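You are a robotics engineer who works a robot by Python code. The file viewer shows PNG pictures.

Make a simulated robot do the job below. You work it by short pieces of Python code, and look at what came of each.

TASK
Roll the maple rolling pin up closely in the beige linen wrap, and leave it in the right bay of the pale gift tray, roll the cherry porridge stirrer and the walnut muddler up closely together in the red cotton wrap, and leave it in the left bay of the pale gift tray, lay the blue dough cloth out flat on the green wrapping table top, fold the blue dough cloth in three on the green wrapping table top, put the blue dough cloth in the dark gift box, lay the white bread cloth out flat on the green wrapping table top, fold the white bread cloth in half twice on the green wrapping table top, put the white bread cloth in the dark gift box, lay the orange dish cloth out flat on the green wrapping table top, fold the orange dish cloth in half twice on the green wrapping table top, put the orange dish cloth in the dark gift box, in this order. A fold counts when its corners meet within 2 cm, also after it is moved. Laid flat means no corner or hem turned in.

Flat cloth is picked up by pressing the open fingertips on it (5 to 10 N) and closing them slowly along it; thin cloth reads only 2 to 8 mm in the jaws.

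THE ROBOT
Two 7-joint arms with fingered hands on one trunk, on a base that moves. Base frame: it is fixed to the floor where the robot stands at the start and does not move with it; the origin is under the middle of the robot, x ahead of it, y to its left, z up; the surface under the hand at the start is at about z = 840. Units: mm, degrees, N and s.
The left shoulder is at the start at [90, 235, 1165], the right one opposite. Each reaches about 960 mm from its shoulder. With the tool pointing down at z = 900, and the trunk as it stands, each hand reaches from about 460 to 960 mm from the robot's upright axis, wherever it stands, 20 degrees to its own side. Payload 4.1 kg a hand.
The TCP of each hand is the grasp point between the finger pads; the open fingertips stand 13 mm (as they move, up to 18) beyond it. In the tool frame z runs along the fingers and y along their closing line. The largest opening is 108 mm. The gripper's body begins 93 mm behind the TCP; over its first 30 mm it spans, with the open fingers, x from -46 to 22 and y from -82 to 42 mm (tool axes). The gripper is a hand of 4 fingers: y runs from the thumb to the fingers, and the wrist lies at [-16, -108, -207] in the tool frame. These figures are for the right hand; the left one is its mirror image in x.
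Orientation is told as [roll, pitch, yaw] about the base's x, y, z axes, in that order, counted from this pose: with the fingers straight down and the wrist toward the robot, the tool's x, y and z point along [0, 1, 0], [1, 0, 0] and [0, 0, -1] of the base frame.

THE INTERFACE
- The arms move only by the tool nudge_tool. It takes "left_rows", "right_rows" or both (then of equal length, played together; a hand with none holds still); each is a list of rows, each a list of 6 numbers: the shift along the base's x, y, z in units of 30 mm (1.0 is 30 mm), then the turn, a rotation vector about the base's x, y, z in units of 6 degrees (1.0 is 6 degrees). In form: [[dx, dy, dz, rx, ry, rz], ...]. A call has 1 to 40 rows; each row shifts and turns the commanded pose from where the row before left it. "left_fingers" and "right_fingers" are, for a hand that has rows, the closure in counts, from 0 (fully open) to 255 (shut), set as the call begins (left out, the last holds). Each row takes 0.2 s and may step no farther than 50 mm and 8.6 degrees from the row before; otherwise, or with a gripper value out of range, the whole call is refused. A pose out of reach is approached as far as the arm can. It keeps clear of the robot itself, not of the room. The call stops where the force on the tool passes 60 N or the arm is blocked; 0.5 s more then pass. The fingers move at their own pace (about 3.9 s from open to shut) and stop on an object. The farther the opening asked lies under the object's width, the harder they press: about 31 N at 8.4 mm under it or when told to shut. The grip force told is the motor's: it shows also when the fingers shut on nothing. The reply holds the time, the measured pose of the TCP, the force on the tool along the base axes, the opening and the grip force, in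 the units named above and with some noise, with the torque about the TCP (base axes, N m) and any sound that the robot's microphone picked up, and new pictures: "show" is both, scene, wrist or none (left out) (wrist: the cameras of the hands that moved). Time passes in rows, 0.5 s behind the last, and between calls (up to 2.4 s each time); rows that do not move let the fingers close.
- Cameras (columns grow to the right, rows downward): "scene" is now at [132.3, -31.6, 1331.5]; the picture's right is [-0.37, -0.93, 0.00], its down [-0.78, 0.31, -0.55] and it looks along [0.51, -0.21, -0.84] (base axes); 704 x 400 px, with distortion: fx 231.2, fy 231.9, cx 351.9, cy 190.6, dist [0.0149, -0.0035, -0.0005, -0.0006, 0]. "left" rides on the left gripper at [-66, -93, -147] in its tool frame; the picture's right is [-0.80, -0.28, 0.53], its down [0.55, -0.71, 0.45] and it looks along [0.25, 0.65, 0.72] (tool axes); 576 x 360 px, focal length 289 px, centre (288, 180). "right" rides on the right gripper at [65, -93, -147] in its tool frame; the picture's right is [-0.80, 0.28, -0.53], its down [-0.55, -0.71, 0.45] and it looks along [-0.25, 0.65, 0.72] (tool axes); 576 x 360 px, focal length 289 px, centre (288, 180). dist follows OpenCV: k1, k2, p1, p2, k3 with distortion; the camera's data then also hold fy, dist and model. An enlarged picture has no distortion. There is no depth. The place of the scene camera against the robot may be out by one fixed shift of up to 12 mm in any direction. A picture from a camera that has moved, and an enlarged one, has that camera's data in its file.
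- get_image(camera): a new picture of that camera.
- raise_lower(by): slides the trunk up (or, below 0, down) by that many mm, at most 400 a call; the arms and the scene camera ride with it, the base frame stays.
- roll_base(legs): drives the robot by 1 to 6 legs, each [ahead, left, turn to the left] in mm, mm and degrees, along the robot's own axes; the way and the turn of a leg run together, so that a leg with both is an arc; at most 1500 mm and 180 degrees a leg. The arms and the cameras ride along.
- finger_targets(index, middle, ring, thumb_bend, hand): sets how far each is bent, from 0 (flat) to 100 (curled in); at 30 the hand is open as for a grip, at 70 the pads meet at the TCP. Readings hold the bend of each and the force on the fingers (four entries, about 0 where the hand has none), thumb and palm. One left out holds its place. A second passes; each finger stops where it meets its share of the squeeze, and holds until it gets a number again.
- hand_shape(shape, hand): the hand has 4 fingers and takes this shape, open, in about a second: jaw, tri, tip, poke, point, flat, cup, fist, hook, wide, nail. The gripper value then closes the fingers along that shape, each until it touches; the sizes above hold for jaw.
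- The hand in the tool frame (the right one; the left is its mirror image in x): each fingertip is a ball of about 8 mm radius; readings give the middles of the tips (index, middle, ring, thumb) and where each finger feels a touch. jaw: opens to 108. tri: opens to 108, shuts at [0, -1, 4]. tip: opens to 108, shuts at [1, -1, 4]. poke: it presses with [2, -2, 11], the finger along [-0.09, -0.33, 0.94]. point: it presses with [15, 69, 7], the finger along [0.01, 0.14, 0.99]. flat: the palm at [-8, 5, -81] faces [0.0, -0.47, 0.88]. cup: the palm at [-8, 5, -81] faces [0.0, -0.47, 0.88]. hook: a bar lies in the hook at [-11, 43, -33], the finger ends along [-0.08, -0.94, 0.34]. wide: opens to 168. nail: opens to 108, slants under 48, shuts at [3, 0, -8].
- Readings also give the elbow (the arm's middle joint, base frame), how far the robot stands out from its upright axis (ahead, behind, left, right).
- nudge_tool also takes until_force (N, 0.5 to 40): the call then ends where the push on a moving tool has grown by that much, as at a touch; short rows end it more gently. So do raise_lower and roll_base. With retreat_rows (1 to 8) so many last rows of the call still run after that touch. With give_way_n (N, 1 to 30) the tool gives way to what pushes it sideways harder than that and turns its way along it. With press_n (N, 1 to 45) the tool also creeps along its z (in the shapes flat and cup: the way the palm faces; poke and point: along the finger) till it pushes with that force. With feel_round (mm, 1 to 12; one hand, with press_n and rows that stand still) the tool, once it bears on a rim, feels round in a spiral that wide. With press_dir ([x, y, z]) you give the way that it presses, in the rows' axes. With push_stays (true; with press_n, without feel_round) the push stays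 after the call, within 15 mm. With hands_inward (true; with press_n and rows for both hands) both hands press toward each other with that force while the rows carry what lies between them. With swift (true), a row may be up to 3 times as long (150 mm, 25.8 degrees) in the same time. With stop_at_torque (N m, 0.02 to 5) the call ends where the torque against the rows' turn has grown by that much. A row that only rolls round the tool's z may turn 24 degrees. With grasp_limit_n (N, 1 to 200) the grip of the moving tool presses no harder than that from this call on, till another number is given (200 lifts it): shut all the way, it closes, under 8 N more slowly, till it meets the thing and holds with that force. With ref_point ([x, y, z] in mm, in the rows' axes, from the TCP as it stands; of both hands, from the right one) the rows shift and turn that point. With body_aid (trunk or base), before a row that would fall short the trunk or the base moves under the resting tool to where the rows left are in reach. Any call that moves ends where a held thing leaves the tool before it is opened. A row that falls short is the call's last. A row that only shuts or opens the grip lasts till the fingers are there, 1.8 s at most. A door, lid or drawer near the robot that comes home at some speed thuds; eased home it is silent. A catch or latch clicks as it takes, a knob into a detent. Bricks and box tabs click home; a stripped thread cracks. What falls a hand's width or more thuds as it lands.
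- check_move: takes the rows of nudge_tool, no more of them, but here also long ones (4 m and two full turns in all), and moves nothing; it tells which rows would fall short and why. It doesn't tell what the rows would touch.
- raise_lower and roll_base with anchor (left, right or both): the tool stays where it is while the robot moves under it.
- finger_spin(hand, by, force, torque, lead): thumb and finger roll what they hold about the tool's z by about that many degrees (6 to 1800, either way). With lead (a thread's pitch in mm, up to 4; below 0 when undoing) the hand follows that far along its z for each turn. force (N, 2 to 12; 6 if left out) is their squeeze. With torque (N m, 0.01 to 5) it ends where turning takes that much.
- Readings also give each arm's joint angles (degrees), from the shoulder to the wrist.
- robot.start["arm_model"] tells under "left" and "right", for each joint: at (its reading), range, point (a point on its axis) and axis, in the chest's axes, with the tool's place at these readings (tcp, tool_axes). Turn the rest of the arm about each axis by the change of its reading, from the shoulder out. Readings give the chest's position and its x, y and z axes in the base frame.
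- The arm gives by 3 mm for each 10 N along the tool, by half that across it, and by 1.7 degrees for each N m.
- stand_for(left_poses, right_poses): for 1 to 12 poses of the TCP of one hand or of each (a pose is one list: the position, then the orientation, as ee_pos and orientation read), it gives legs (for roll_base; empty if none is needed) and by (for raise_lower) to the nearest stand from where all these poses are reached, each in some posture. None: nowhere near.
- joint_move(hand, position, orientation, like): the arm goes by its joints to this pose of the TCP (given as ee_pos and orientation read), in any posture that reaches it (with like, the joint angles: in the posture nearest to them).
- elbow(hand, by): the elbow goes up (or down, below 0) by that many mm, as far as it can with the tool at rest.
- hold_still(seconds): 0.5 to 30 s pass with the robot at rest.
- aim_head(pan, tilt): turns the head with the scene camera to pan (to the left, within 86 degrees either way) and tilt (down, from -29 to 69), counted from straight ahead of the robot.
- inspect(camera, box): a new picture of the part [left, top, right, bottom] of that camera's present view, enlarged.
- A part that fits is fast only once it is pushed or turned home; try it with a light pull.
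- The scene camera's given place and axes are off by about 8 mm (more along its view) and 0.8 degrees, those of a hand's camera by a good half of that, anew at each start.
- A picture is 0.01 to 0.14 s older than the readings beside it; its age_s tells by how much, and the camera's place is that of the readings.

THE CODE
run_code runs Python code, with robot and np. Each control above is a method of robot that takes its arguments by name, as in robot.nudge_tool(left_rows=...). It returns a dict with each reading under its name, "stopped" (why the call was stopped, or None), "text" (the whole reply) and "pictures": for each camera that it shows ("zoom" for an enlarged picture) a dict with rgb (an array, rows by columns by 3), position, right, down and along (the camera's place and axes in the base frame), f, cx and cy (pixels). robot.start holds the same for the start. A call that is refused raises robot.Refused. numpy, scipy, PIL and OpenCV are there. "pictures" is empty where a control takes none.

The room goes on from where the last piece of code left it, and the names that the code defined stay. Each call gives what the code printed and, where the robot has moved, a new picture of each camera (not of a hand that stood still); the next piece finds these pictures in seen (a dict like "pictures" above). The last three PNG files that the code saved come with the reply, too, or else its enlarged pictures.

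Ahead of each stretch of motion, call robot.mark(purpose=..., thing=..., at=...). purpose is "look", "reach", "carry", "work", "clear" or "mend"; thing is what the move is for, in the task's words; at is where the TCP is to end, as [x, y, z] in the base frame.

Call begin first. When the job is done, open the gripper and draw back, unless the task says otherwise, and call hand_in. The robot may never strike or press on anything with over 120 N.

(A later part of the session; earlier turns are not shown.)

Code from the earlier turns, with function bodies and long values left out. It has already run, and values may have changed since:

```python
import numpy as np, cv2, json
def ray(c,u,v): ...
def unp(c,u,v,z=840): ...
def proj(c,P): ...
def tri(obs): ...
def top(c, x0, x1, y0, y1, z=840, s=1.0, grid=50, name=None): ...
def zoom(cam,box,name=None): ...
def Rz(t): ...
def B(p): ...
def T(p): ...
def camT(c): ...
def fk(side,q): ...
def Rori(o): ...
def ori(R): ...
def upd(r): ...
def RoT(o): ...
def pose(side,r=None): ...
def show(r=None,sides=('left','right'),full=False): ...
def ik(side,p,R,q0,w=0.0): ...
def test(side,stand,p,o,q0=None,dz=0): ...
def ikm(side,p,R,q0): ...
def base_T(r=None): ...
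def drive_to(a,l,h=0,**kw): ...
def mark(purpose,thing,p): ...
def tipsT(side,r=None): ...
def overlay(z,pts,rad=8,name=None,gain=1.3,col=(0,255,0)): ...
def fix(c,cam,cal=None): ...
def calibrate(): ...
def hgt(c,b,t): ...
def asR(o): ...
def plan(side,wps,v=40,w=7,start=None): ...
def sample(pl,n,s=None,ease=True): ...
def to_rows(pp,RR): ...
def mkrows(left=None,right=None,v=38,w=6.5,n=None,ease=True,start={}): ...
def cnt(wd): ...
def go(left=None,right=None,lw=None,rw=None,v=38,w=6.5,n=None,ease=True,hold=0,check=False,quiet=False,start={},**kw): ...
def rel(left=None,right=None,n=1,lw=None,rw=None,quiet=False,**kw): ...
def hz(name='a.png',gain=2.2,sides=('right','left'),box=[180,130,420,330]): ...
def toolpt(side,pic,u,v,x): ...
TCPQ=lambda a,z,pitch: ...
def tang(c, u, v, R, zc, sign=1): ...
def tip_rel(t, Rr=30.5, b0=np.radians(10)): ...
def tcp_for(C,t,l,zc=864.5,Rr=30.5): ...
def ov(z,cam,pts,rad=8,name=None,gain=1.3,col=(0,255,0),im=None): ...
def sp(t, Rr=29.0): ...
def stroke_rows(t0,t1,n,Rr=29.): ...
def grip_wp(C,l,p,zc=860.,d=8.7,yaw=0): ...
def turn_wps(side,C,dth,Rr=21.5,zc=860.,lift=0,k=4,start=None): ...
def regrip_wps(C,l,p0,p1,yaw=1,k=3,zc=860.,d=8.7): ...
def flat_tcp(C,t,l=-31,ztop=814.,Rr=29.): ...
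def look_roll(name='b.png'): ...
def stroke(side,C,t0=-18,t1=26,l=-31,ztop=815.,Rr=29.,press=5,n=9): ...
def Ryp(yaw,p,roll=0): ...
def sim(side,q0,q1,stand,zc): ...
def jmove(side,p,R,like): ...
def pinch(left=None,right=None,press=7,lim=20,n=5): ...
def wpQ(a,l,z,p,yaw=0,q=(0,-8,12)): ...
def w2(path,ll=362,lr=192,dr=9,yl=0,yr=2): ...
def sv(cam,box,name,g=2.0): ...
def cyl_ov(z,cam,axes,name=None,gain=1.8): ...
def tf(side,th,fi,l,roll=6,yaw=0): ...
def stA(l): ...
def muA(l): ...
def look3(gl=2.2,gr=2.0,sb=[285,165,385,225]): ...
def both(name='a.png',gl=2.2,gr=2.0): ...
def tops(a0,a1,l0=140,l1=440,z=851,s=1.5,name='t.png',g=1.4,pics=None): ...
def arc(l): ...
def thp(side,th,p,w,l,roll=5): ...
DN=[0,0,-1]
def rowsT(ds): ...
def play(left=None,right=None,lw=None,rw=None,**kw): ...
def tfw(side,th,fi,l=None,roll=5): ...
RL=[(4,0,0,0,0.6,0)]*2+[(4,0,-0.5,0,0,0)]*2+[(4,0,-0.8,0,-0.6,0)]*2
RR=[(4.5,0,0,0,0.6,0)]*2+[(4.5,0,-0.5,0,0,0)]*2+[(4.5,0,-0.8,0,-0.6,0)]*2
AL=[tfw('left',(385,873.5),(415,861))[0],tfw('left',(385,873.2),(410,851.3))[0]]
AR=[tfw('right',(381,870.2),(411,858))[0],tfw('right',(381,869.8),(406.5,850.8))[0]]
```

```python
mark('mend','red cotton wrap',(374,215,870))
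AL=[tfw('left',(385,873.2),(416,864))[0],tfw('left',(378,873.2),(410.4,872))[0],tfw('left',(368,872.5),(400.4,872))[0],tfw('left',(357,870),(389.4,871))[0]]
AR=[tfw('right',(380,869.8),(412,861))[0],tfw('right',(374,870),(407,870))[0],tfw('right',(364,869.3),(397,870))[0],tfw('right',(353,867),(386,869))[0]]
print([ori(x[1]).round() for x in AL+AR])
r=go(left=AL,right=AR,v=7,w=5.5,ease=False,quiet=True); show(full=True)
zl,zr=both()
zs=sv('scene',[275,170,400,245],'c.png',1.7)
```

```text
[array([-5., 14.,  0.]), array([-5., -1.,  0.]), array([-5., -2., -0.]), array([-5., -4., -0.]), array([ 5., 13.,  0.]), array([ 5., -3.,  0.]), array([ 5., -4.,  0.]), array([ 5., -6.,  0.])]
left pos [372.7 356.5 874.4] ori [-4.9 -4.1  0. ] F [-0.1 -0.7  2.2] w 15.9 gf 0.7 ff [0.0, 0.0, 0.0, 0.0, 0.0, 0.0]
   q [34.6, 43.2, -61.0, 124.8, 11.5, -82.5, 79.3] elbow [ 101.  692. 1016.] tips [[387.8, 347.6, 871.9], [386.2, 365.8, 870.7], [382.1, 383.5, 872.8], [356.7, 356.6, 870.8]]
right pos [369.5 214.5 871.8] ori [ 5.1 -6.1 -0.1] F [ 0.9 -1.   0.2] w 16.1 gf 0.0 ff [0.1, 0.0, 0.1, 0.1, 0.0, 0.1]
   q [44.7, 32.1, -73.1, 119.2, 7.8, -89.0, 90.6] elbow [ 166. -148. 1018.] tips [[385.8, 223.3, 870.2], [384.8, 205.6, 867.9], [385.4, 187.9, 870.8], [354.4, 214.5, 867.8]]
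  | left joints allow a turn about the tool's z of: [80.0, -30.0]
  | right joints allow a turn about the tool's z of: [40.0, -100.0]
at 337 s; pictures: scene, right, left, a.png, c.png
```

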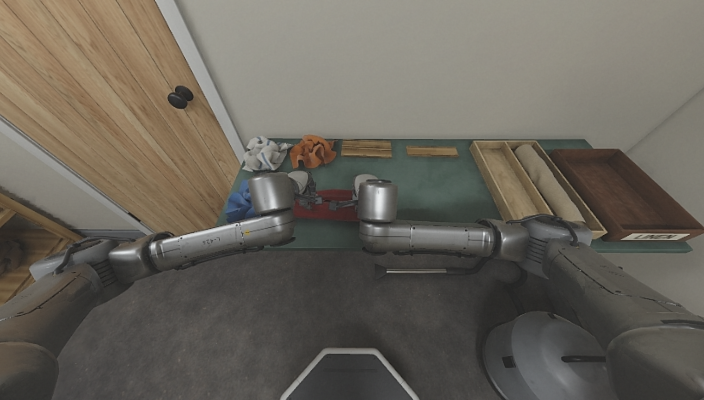

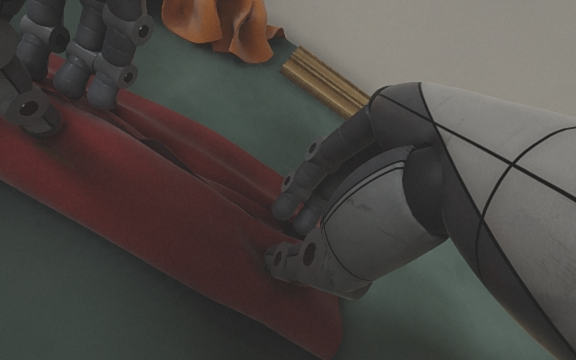

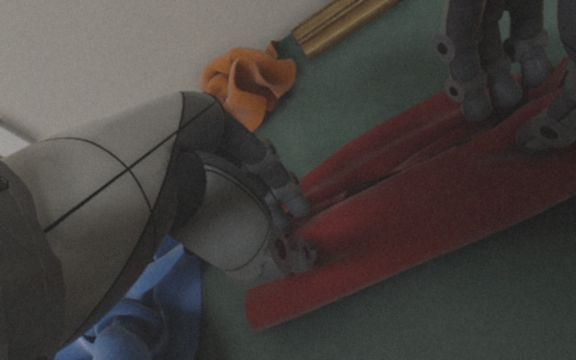

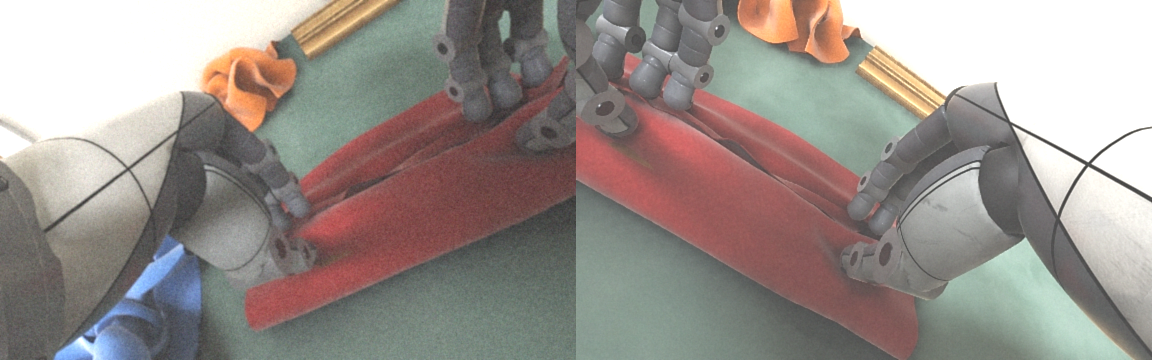

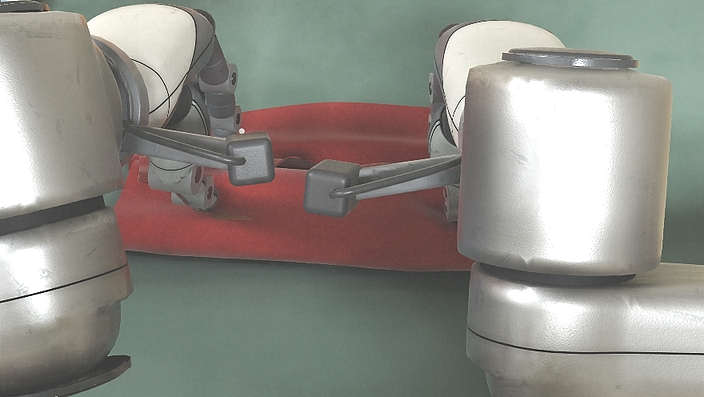

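```python
a=sv('left',[290,70,530,230],'a.png',2.9); b=sv('right',[30,60,310,240],'b.png',2.8)
tops(310,470,s=1.6,g=1.7)
```

```text
at 337 s; pictures: a.png, b.png, t.png
```

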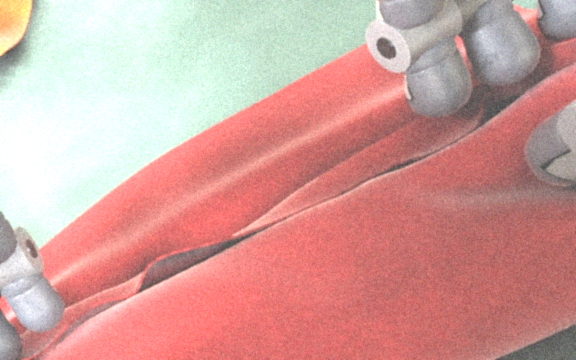

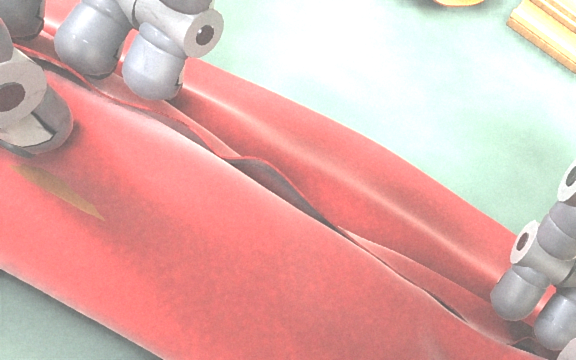

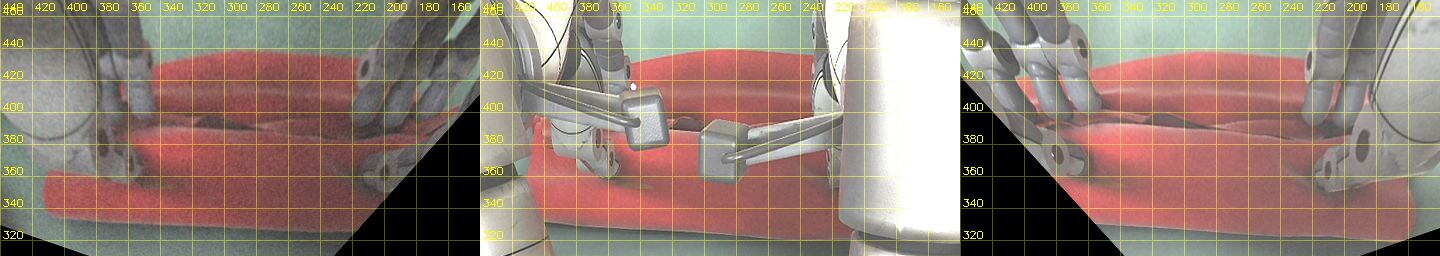

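```python
mark('mend','red cotton wrap',(350,215,876))
AL=[tfw('left',(347,872.5),(378.5,878))[0],tfw('left',(334,873.2),(366,879))[0]]
AR=[tfw('right',(345,868.5),(376.5,876))[0],tfw('right',(332,869),(363.5,877))[0]]
print([ori(x[1]).round() for x in AL+AR])
r=go(left=AL,right=AR,v=6,w=5.5,ease=False,quiet=True); show(full=True)
zl,zr=both()
a=sv('left',[270,90,560,290],'b.png',2.9); b=sv('right',[0,60,320,300],'c.png',2.8)
```

```text
[array([ -5., -13.,  -0.]), array([ -5., -13.,  -0.]), array([  5., -16.,   0.]), array([  5., -17.,   0.])]
left pos [350.  355.2 879.3] ori [ -4.9 -12.9   0.1] F [-0.8 -0.1  1.2] w 15.9 gf 0.9 ff [0.0, 0.0, 0.1, 0.1, 0.1, 0.0]
   q [29.2, 43.2, -63.9, 128.5, -4.0, -81.9, 81.6] elbow [ 71. 696. 996.] tips [[365.3, 346.3, 879.2], [363.9, 364.4, 877.7], [359.4, 382.2, 879.2], [335.0, 354.7, 872.8]]
right pos [346.6 215.1 877.2] ori [  5.1 -17.    0. ] F [ 0.9 -2.1  1.9] w 17.4 gf 0.0 ff [0.1, 0.0, 0.0, 0.0, 1.8, 0.0]
   q [41.3, 32.0, -79.2, 121.9, -9.4, -91.1, 94.2] elbow [ 148. -152. 1000.] tips [[363.0, 224.0, 878.7], [362.4, 206.3, 876.3], [362.5, 188.6, 879.3], [333.1, 216.1, 870.0]]
  | left joints allow a turn about the tool's z of: [110.0, -30.0]
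  | right joints allow a turn about the tool's z of: [30.0, -240.0]
at 339 s; pictures: scene, right, left, a.png, b.png, c.png
```

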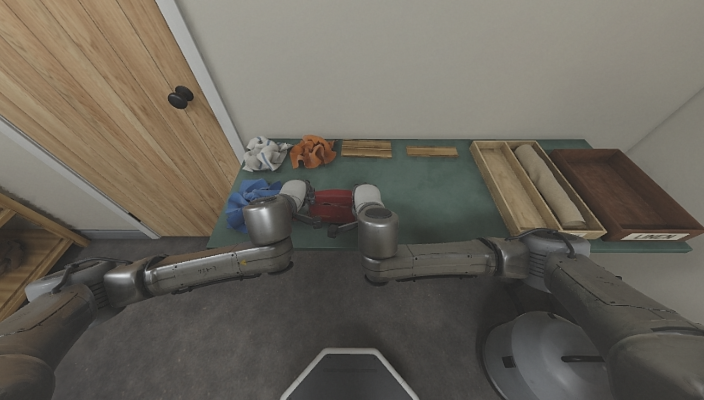

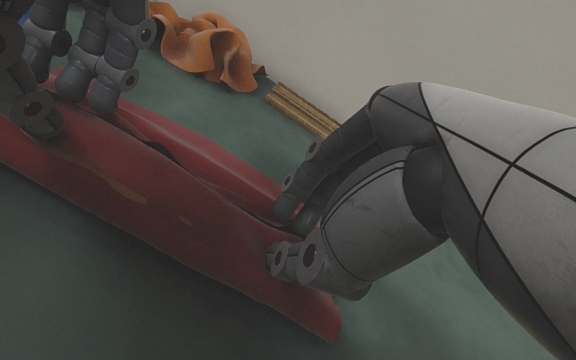

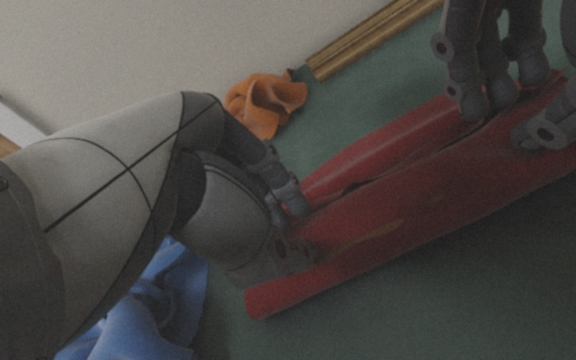

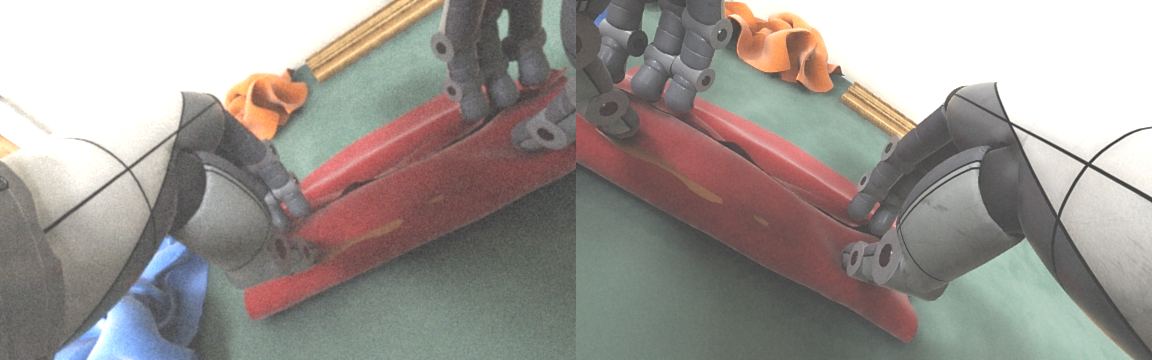

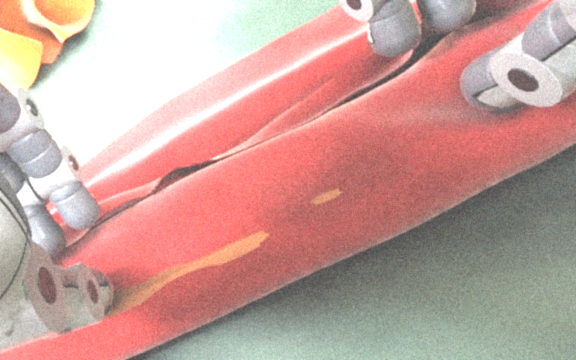

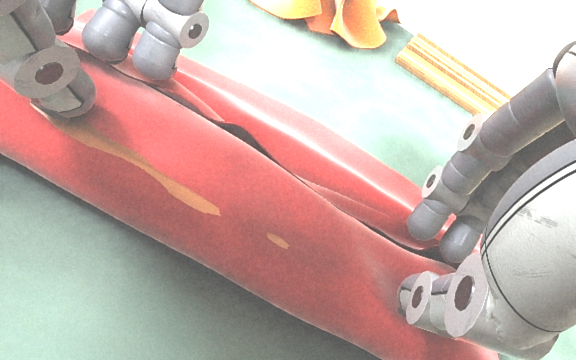

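```python
zs=zoom('scene',[275,170,400,245])
tops(290,450,z=851,s=1.6,g=1.7)
cl=fix(zl,'left');cr=fix(zr,'right')
print(cl['position'],cr['position'])
# triangulate the bump of the hem (apex) and the poke-through streak end
print(tri([(fix(a,'left'),185,167),(fix(b,'right'),240,124)]))
print(tri([(fix(a,'left'),326,197),(fix(b,'right'),277,241)]))
print(tri([(fix(a,'left'),266,236),(fix(b,'right'),219,213)]))
```

```text
[ 222.28222857  303.61383076 1007.81712563] [215.62727256 266.54660069 990.75268848]
(array([345.26544222, 303.75266962, 890.00704286]), [array([0.2, 1.9]), array([ 1.5, -0.9])])
(array([328.2987203 , 272.08422867, 865.49963518]), [array([0.6, 2.8]), array([ 2. , -1.6])])
(array([324.37625464, 293.50202864, 868.16885517]), [array([0.2, 1.3]), array([ 1. , -0.7])])
at 339 s; pictures: t.png
```

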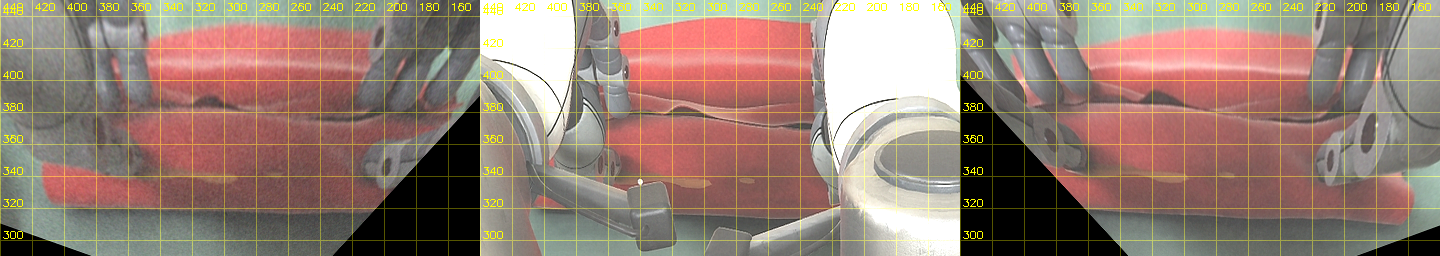

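```python
mark('mend','red cotton wrap',(322,215,875))
RL=[(-5,0,0,0,0,0)]*2+[(-5,0,-0.5,0,-0.5,0)]*2+[(-4,0,-0.7,0,-1,0)]*2
r=play(RL,RL,press_n=3.5,press_dir=DN); show(full=True)
zl,zr=both()
zs=sv('scene',[275,170,400,245],'c.png',1.7)
tops(270,430,z=858,s=1.6,g=1.7)
```

```text
left pos [321.9 355.9 874.3] ori [ -5.  -16.1   0.1] F [-0.9  0.1  0.7] w 20.3 gf 0.1 ff [0.0, 0.1, 0.0, 0.0, 0.1, 0.0]
   q [24.8, 43.2, -66.0, 130.9, -12.6, -82.1, 82.6] elbow [ 45. 701. 982.] tips [[339.5, 347.1, 876.1], [339.6, 365.0, 874.5], [338.7, 382.7, 876.9], [306.2, 355.8, 866.7]]
right pos [318.3 214.9 873. ] ori [  5.  -20.2  -0. ] F [ 0.1 -0.7 -1.5] w 18.2 gf 0.2 ff [0.1, 0.1, 0.0, 0.1, 0.0, 0.0]
   q [38.4, 31.3, -82.4, 123.8, -17.1, -93.6, 95.0] elbow [ 131. -152.  984.] tips [[334.5, 223.7, 875.4], [334.1, 206.1, 873.0], [334.0, 188.3, 876.0], [303.5, 215.1, 864.1]]
  | left joints allow a turn about the tool's z of: [280.0, -20.0]
  | right joints allow a turn about the tool's z of: [30.0, -230.0]
at 340 s; pictures: scene, right, left, a.png, c.png, t.png
```

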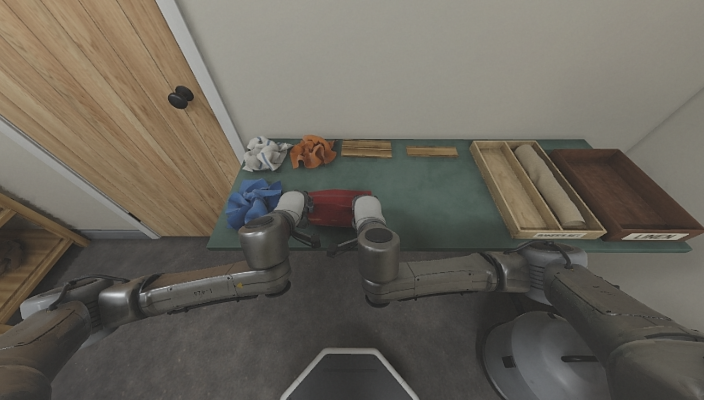

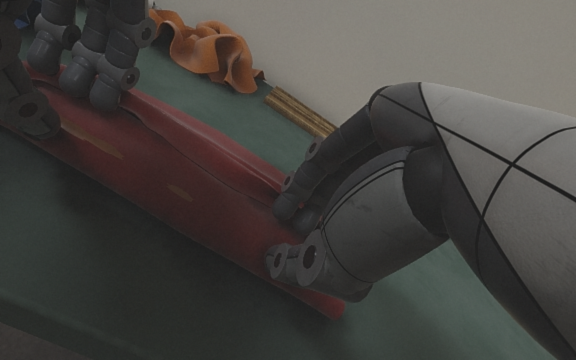

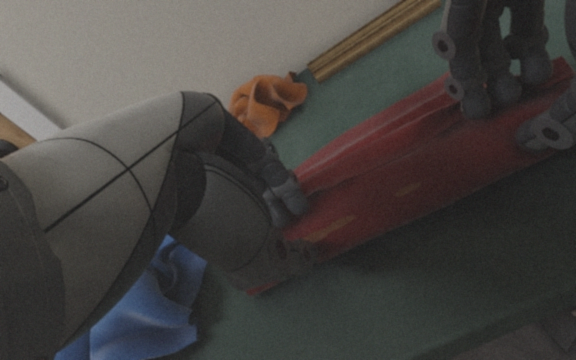

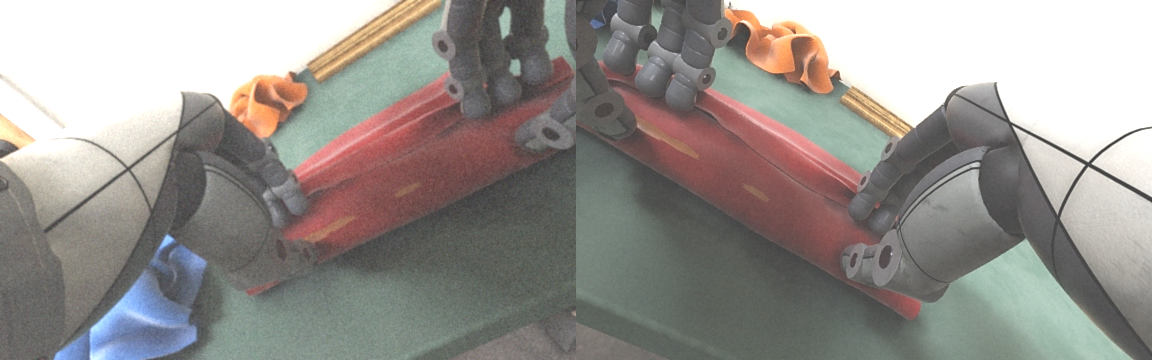

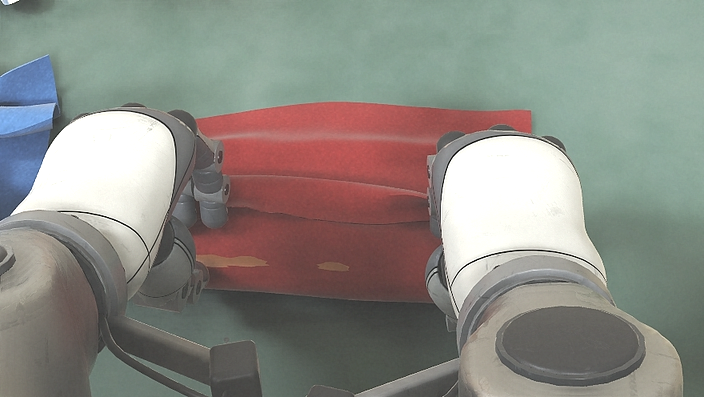

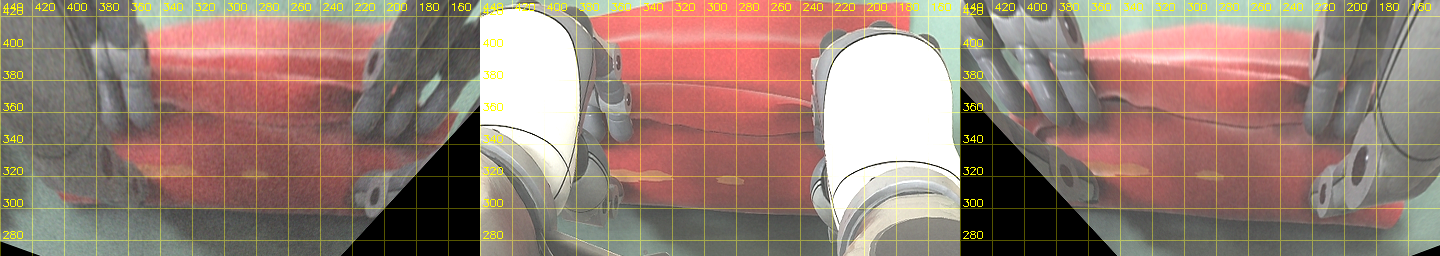

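```python
mark('mend','red cotton wrap',(333,215,861))
TH={'left':(306,866.8),'right':(303.5,864.3)}; MM={'left':(344,851.5,22.8),'right':(339.5,851,21.5)}
def onM(s,ph): a,z,r_=MM[s]; return (a+r_*np.sin(np.radians(ph)),z+r_*np.cos(np.radians(ph)))
for phs,n in (((12,),2),((32,50),3)):
    W={s:[tfw(s,TH[s],onM(s,ph)) for ph in phs] for s in TH}
    r=go(left=[x[0] for x in W['left']],right=[x[0] for x in W['right']],lw=W['left'][-1][1],rw=W['right'][-1][1],n=n,ease=False,quiet=True,grasp_limit_n=3); show(full=True)
    if r['stopped']: break
zl,zr=both()
zs=sv('scene',[275,170,400,245],'c.png',1.7)
```

```text
left pos [327.1 356.3 873.5] ori [ -5.1 -11.3  -0.3] F [-1.4 -0.5  4.3] w 28.6 gf 0.0 ff [0.1, 0.1, 0.0, 0.0, 0.0, 0.1]
   q [26.9, 43.4, -64.1, 131.0, -4.4, -83.1, 81.0] elbow [ 58. 700. 990.] tips [[348.3, 347.4, 874.1], [348.4, 365.4, 872.9], [348.7, 383.7, 875.0], [307.3, 357.4, 866.2]]
right pos [323.6 214.4 871.8] ori [  4.9 -12.9  -0. ] F [-1.  -1.4 -0.3] w 24.4 gf 0.0 ff [0.0, 0.0, 0.1, 0.0, 0.0, 0.0]
   q [39.5, 31.3, -78.0, 124.5, -6.5, -93.9, 92.5] elbow [ 138. -150.  990.] tips [[344.6, 223.1, 873.5], [344.5, 205.8, 872.0], [344.5, 186.3, 874.0], [304.1, 213.8, 864.4]]
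  | left joints allow a turn about the tool's z of: [110.0, -30.0]
  | right joints allow a turn about the tool's z of: [30.0, -240.0]
left pos [334.4 356.2 876.1] ori [-4.7 -1.6  0.3] F [-1.7  0.  15.7] w 40.8 gf 0.0 ff [1.6, 4.2, 0.0, 0.0, 0.1, 0.0]
   q [31.6, 42.6, -60.1, 129.8, 11.6, -87.7, 78.8] elbow [  87.  691. 1004.] tips [[361.9, 347.3, 872.7], [359.6, 365.5, 873.7], [362.4, 384.0, 874.7], [307.4, 357.7, 871.9]]
right pos [329.8 215.1 872.8] ori [ 5.  -2.7  0.1] F [-2.9 -1.8  9.2] w 36.4 gf 0.1 ff [0.0, 7.3, 0.0, 0.1, 0.0, 0.0]
   q [42.0, 31.2, -72.2, 123.8, 9.2, -94.1, 90.0] elbow [ 154. -147. 1004.] tips [[355.0, 223.4, 870.5], [354.0, 206.5, 871.0], [356.7, 186.8, 871.4], [304.1, 212.8, 868.2]]
  | left joints allow a turn about the tool's z of: [270.0, -30.0]
  | right joints allow a turn about the tool's z of: [30.0, -90.0]
at 343 s; pictures: scene, right, left, a.png, c.png
```

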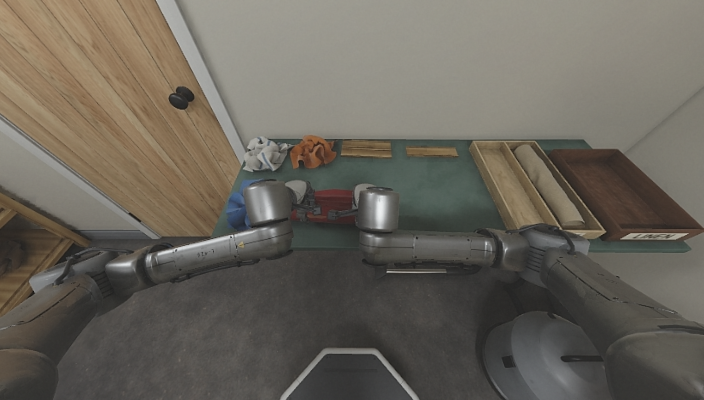

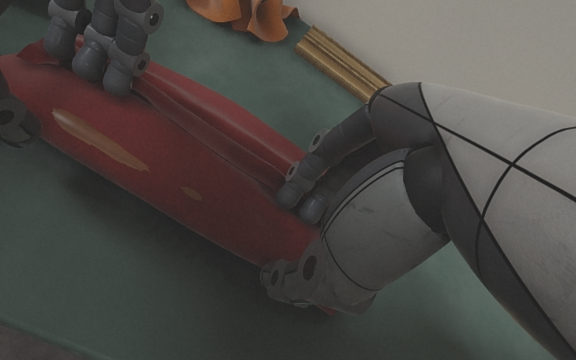

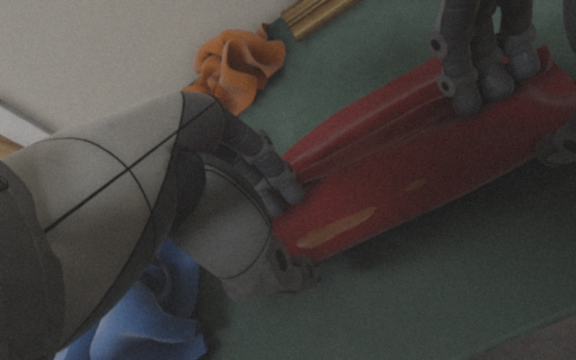

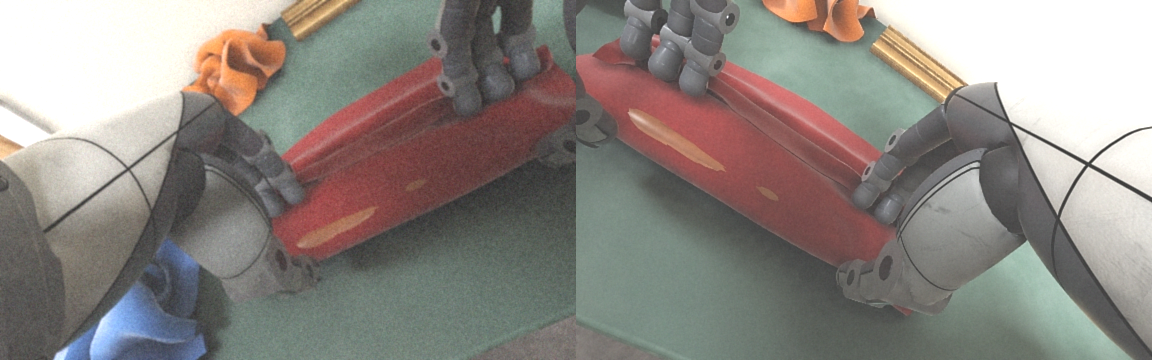

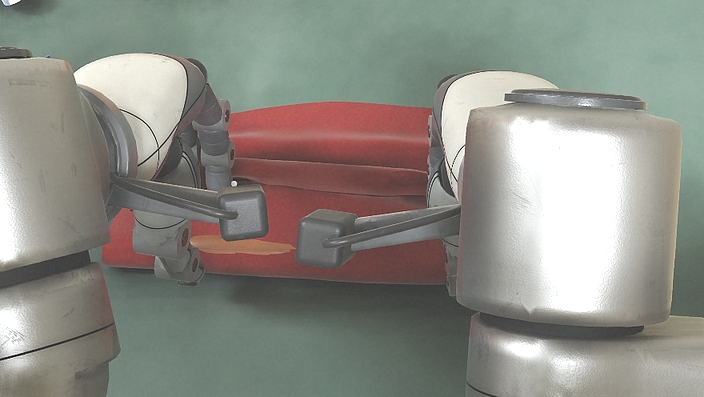

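```python
mark('work','red cotton wrap',(314,215,872))
RL=[(-2,0,3,0,0,0),(-4,0,1,0,0,0),(-4,0,0,0,0,0),(-4,0,-0.5,0,0,0),(-4,0,-0.5,0,0,0)]
RR=[(-2,0,1.5,0,0,0),(-3.5,0,0.5,0,0,0),(-3.5,0,0,0,0,0),(-3.5,0,-0.5,0,0,0),(-3.5,0,-0.5,0,0,0)]
r=play(RL,RR,press_n=4,press_dir=DN); show(full=True)
zl,zr=both()
zs=sv('scene',[275,170,400,245],'c.png',1.7)
tops(270,430,z=860,s=1.6,g=1.7)
```

```text
left pos [315.7 356.3 878.4] ori [-4.8 -0.8  0.3] F [ 0.3 -0.2  1.9] w 39.0 gf 0.2 ff [0.0, 0.0, 0.0, 0.0, 0.1, 0.0]
   q [30.3, 42.8, -60.4, 133.1, 11.1, -90.3, 79.5] elbow [  79.  694. 1000.] tips [[343.3, 346.5, 874.8], [343.5, 365.0, 873.3], [343.7, 384.2, 876.6], [288.4, 357.8, 874.7]]
right pos [314.1 214.7 871.1] ori [ 5.1 -2.1  0.1] F [0.7 0.1 0.9] w 35.6 gf 0.1 ff [0.0, 0.0, 0.0, 0.0, 0.1, 0.0]
   q [40.8, 31.0, -72.9, 126.2, 8.1, -96.2, 90.5] elbow [ 148. -147.  998.] tips [[339.3, 222.9, 868.5], [340.6, 205.1, 866.6], [340.9, 186.3, 869.3], [288.3, 212.3, 866.7]]
  | left joints allow a turn about the tool's z of: [320.0, -30.0]
  | right joints allow a turn about the tool's z of: [20.0, -90.0]
at 344 s; pictures: scene, right, left, a.png, c.png, t.png
```

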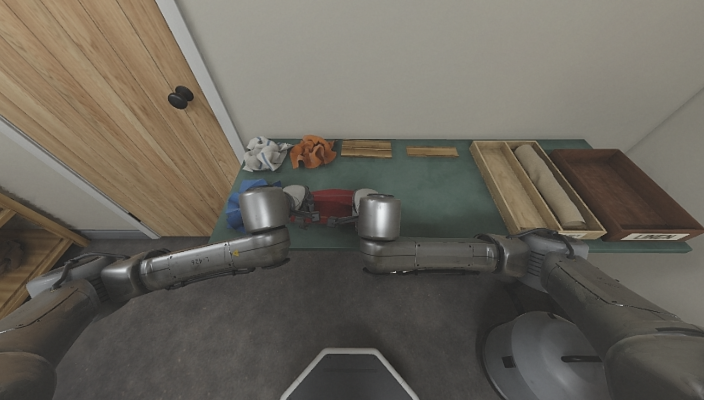

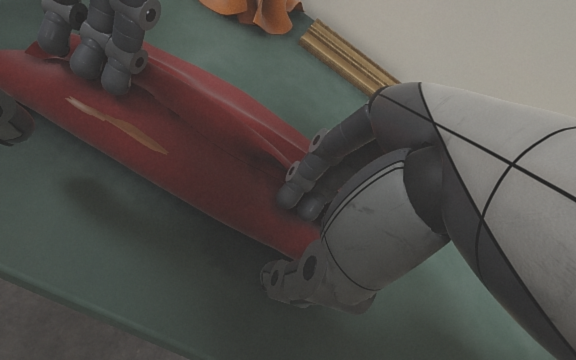

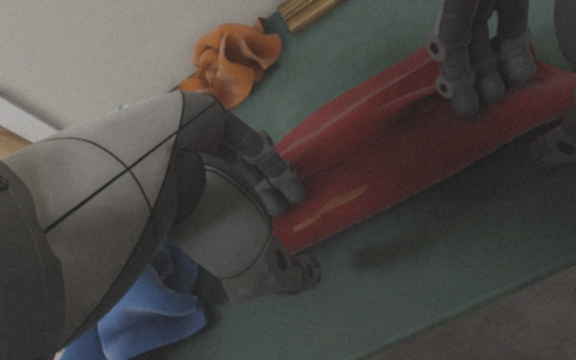

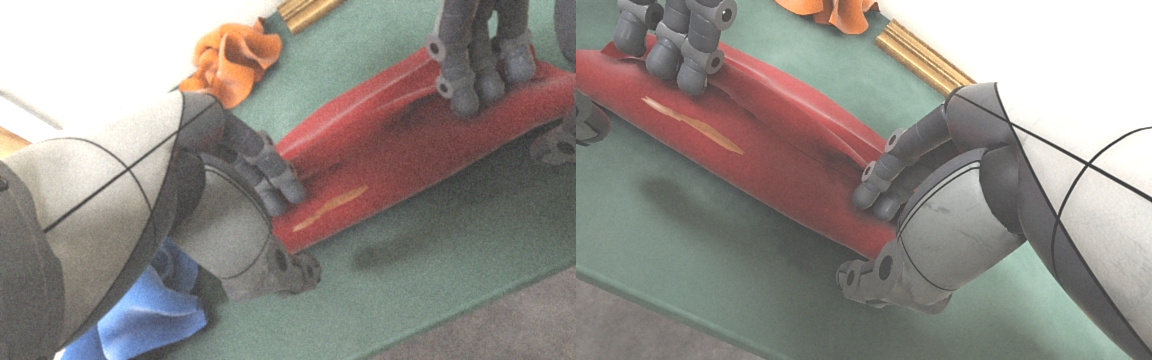

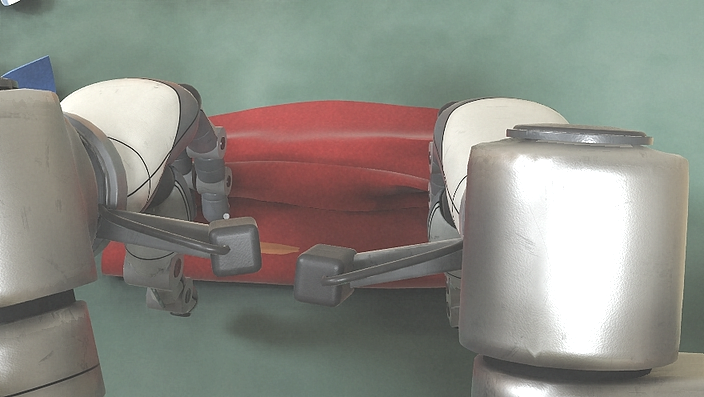

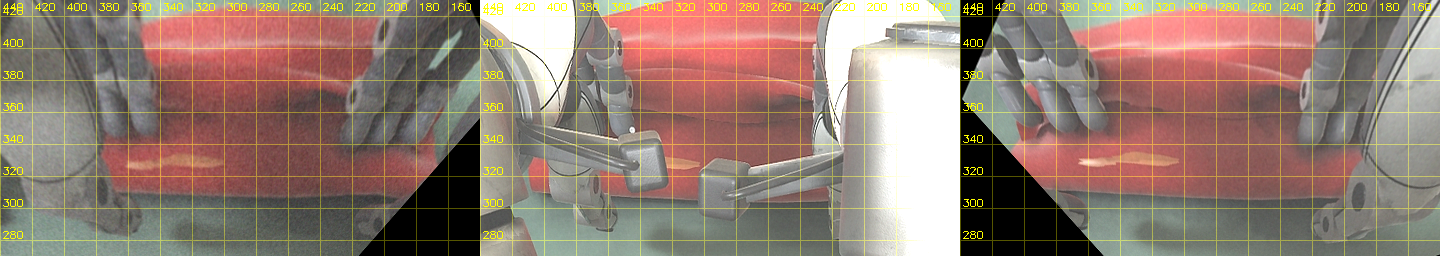

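```python
mark('work','red cotton wrap',(350,215,864))
AL=[tfw('left',(292,882),(347,883))[0],tfw('left',(322,880),(377,885))[0],tfw('left',(326,874),(381.5,876))[0],tfw('left',(326,873.5),(380.5,863))[0],tfw('left',(326,873.3),(377,852))[0]]
AR=[tfw('right',(291,878),(343,879))[0],tfw('right',(319,878),(371,882))[0],tfw('right',(323,870),(375,874))[0],tfw('right',(323,869.5),(374.5,861))[0],tfw('right',(323,869.3),(372,851.5))[0]]
print([ori(x[1]).round() for x in AL+AR])
r=go(left=AL,right=AR,v=12,w=5,quiet=True); show(full=True)
zl,zr=both()
zs=sv('scene',[275,170,400,245],'c.png',1.7)
tops(270,430,z=853,s=1.6,g=1.7)
```

```text
[array([-5., -3.,  0.]), array([-5., -7.,  0.]), array([-5., -4.,  0.]), array([-5.,  9.,  0.]), array([-5., 21., -0.]), array([ 5., -3., -0.]), array([ 5., -6.,  0.]), array([ 5., -6.,  0.]), array([ 5.,  8., -0.]), array([ 5., 18., -0.])]
left pos [353.2 355.8 866.2] ori [-4.9 21.1 -0.2] F [-0.2 -0.7  2.6] w 38.7 gf 0.2 ff [0.1, 0.1, 0.0, 0.0, 0.0, 0.0]
   q [40.4, 40.4, -53.1, 118.7, 43.9, -92.5, 72.8] elbow [ 138.  670. 1033.] tips [[377.3, 345.8, 852.6], [376.2, 365.3, 850.4], [378.2, 383.0, 854.1], [326.5, 357.5, 872.9]]
right pos [348.8 214.7 863.9] ori [ 5.2 18.4  0.2] F [0.9 0.7 0.9] w 35.9 gf 0.1 ff [0.0, 0.0, 0.0, 0.1, 0.1, 0.0]
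   q [46.5, 29.5, -61.5, 114.9, 37.9, -94.7, 82.7] elbow [ 180. -131. 1025.] tips [[371.8, 223.1, 852.8], [371.8, 204.0, 851.0], [373.4, 186.4, 852.8], [323.2, 212.3, 868.8]]
  | left joints allow a turn about the tool's z of: [230.0, -30.0]
  | right joints allow a turn about the tool's z of: [40.0, -240.0]
at 347 s; pictures: scene, right, left, a.png, c.png, t.png
```

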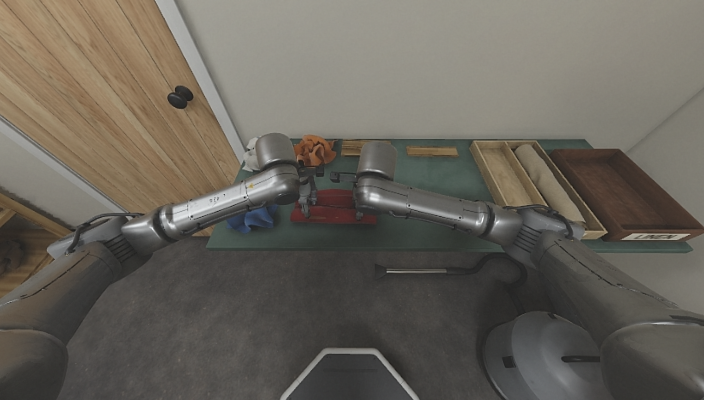

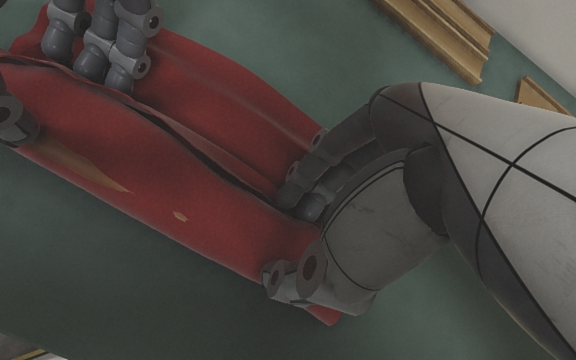

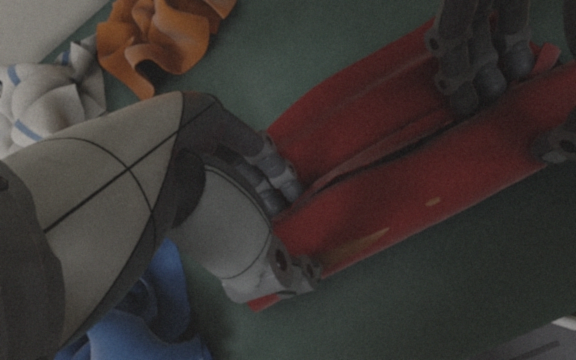

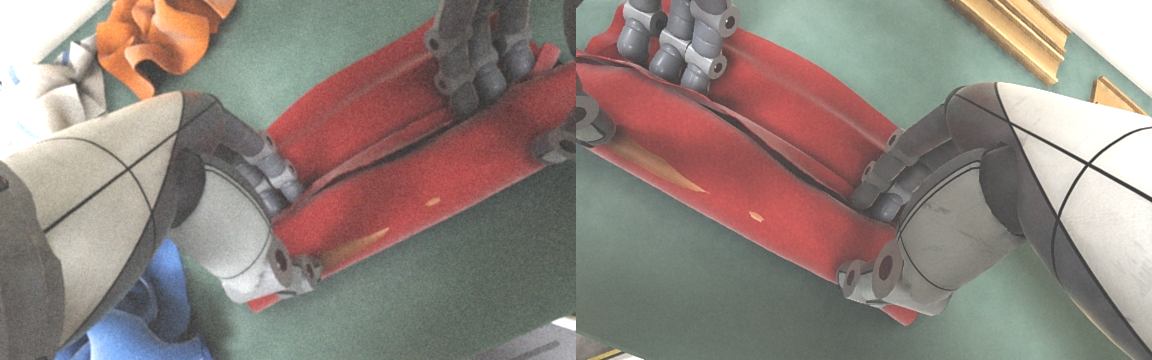

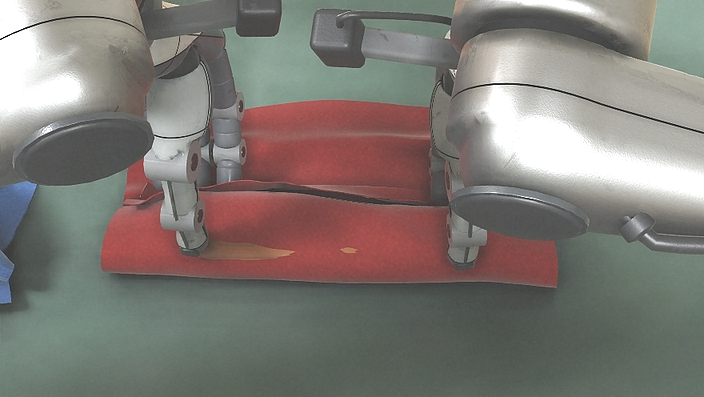

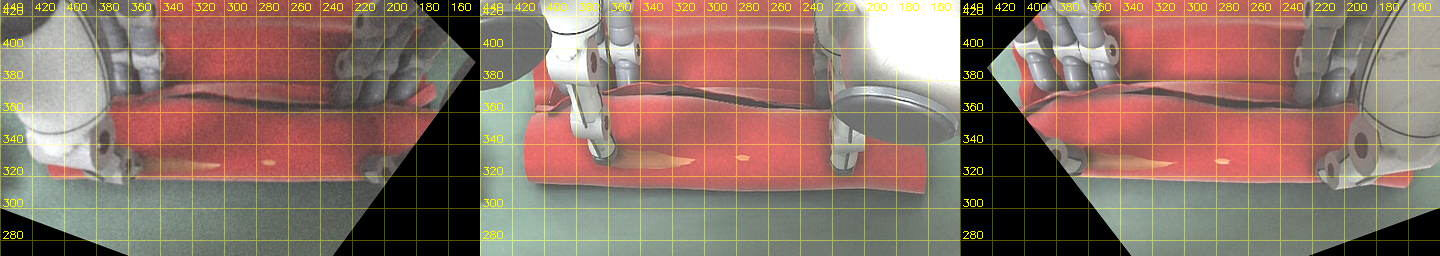

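```python
mark('work','red cotton wrap',(388,215,864))
ZL=[871.5,871.3,873]; ZR=[867.5,867.3,869.7]
for k in (1,2,3):
    a1,wl=tfw('left',(326.5+17.3*k,ZL[k-1]),(378+9.5*k,852.2)); b1,wr=tfw('right',(323+17.3*k,ZR[k-1]),(373+9.5*k,851.8))
    r=go(left=[a1],right=[b1],lw=wl+1,rw=wr+1,n=3,ease=False,quiet=True)
    print(k,wl,wr,r['stopped'],[ (T(r[s+'_ft_force']).round(1),r[s+'_grip_width'],tipsT(s)[[1,3]][:,[0,2]].round(1).tolist()) for s in ('left','right')])
    if r['stopped']: break
zl,zr=both()
zs=sv('scene',[275,170,400,245],'c.png',1.7)
tops(290,460,z=853,s=1.6,g=1.7)
```

```text
1 31.27216762927968 28.525881446119413 None [(array([-0.6, -0.2,  1.3]), 33.3, [[386.8, 852.0], [345.3, 871.1]]), (array([0.3, 1. , 3.8]), 30.2, [[382.5, 852.2], [341.3, 868.6]])]
2 24.164726729685455 21.230756684699536 stopped in row 3 (left hand): the held thing left the tool; the commanded pose is now the measured one [(array([-0.3, -0.2,  3.2]), 23.9, [[397.6, 852.2], [360.8, 872.8]]), (array([-0.4,  0.2,  0.6]), 24.4, [[391.5, 850.4], [358.7, 866.9]])]
at 350 s; pictures: scene, right, left, a.png, c.png, t.png
```

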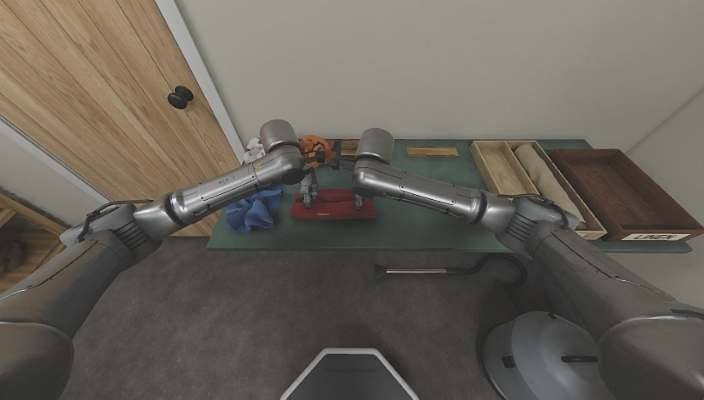

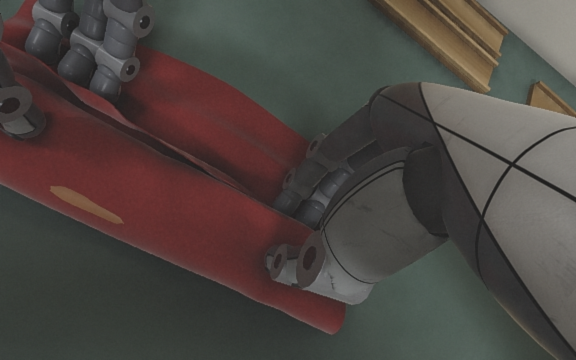

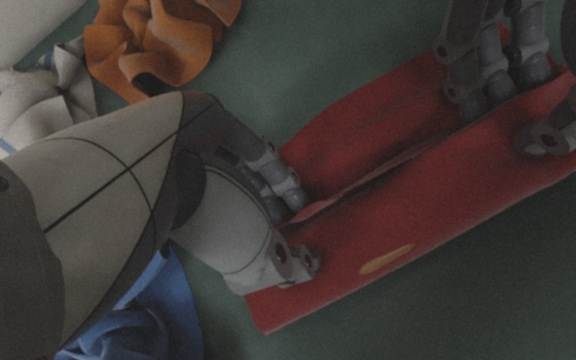

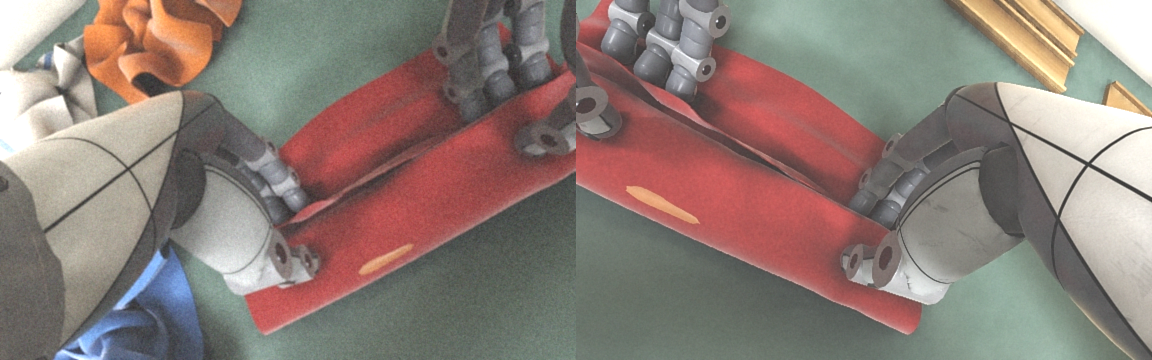

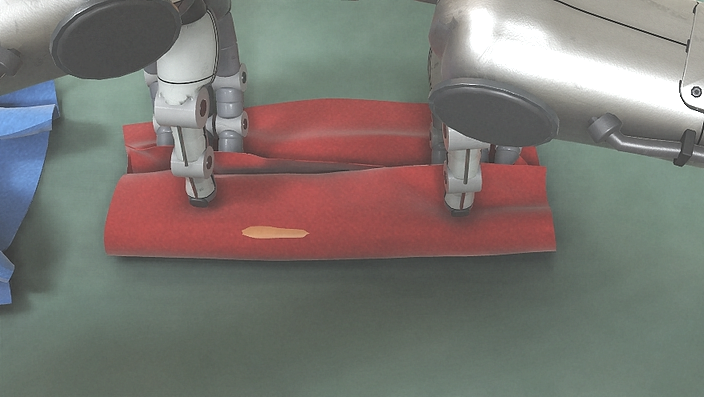

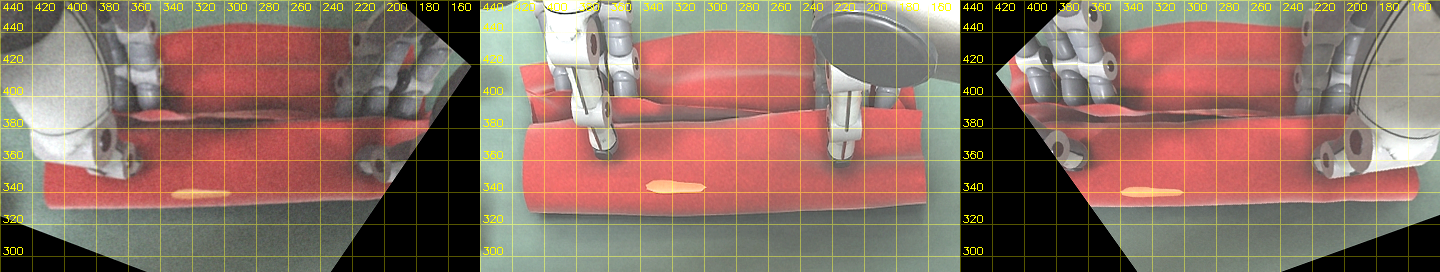

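```python
mark('work','red cotton wrap',(414,215,864))
RL=[(3.5,0,0.3,0,1.5,0)]*2+[(4.5,0,0,0,0,0)]*2+[(4.5,0,-0.5,0,-1.5,0)]*2+[(4.5,0,-0.8,0,-2,0)]*2
RR=[(4,0,1.2,0,1.5,0)]*2+[(4.8,0,0.3,0,0,0)]*2+[(4.8,0,0,0,-1,0)]*2+[(4.8,0,-0.5,0,-2,0)]*2
r=play(RL,RR,press_n=3.5,press_dir=DN); show(full=True)
zl,zr=both()
zs=sv('scene',[275,170,400,245],'c.png',1.7)
tops(300,470,z=853,s=1.6,g=1.7)
```

```text
STOPPED: stopped in row 8 (right hand): the held thing left the tool; the commanded pose is now the measured one
left pos [416.9 356.6 869. ] ori [-5.6 22.4 -0.4] F [-0.7  0.9  3. ] w 25.5 gf 0.1 ff [0.0, 0.1, 0.0, 0.0, 0.1, 0.0]
   q [45.7, 37.5, -51.5, 105.7, 48.4, -89.0, 65.8] elbow [ 167.  646. 1049.] tips [[432.8, 346.9, 857.3], [433.9, 365.7, 856.6], [435.8, 383.4, 858.9], [399.2, 357.8, 873.3]]
right pos [414.4 215.8 866.2] ori [ 4.6 19.5 -0.6] F [-1.2 -1.   4.6] w 24.2 gf 0.0 ff [0.0, 0.0, 0.1, 0.1, 0.6, 0.0]
   q [51.6, 27.3, -59.7, 102.0, 42.6, -90.1, 76.5] elbow [ 205. -109. 1048.] tips [[430.2, 224.8, 857.0], [430.1, 205.7, 855.2], [431.4, 187.9, 858.8], [394.2, 215.3, 869.8]]
  | left joints allow a turn about the tool's z of: [140.0, -20.0]
  | right joints allow a turn about the tool's z of: [30.0, -140.0]
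  | stopped in row 8 (right hand): the held thing left the tool; the commanded pose is now the measured one
at 353 s; pictures: scene, right, left, a.png, c.png, t.png
```

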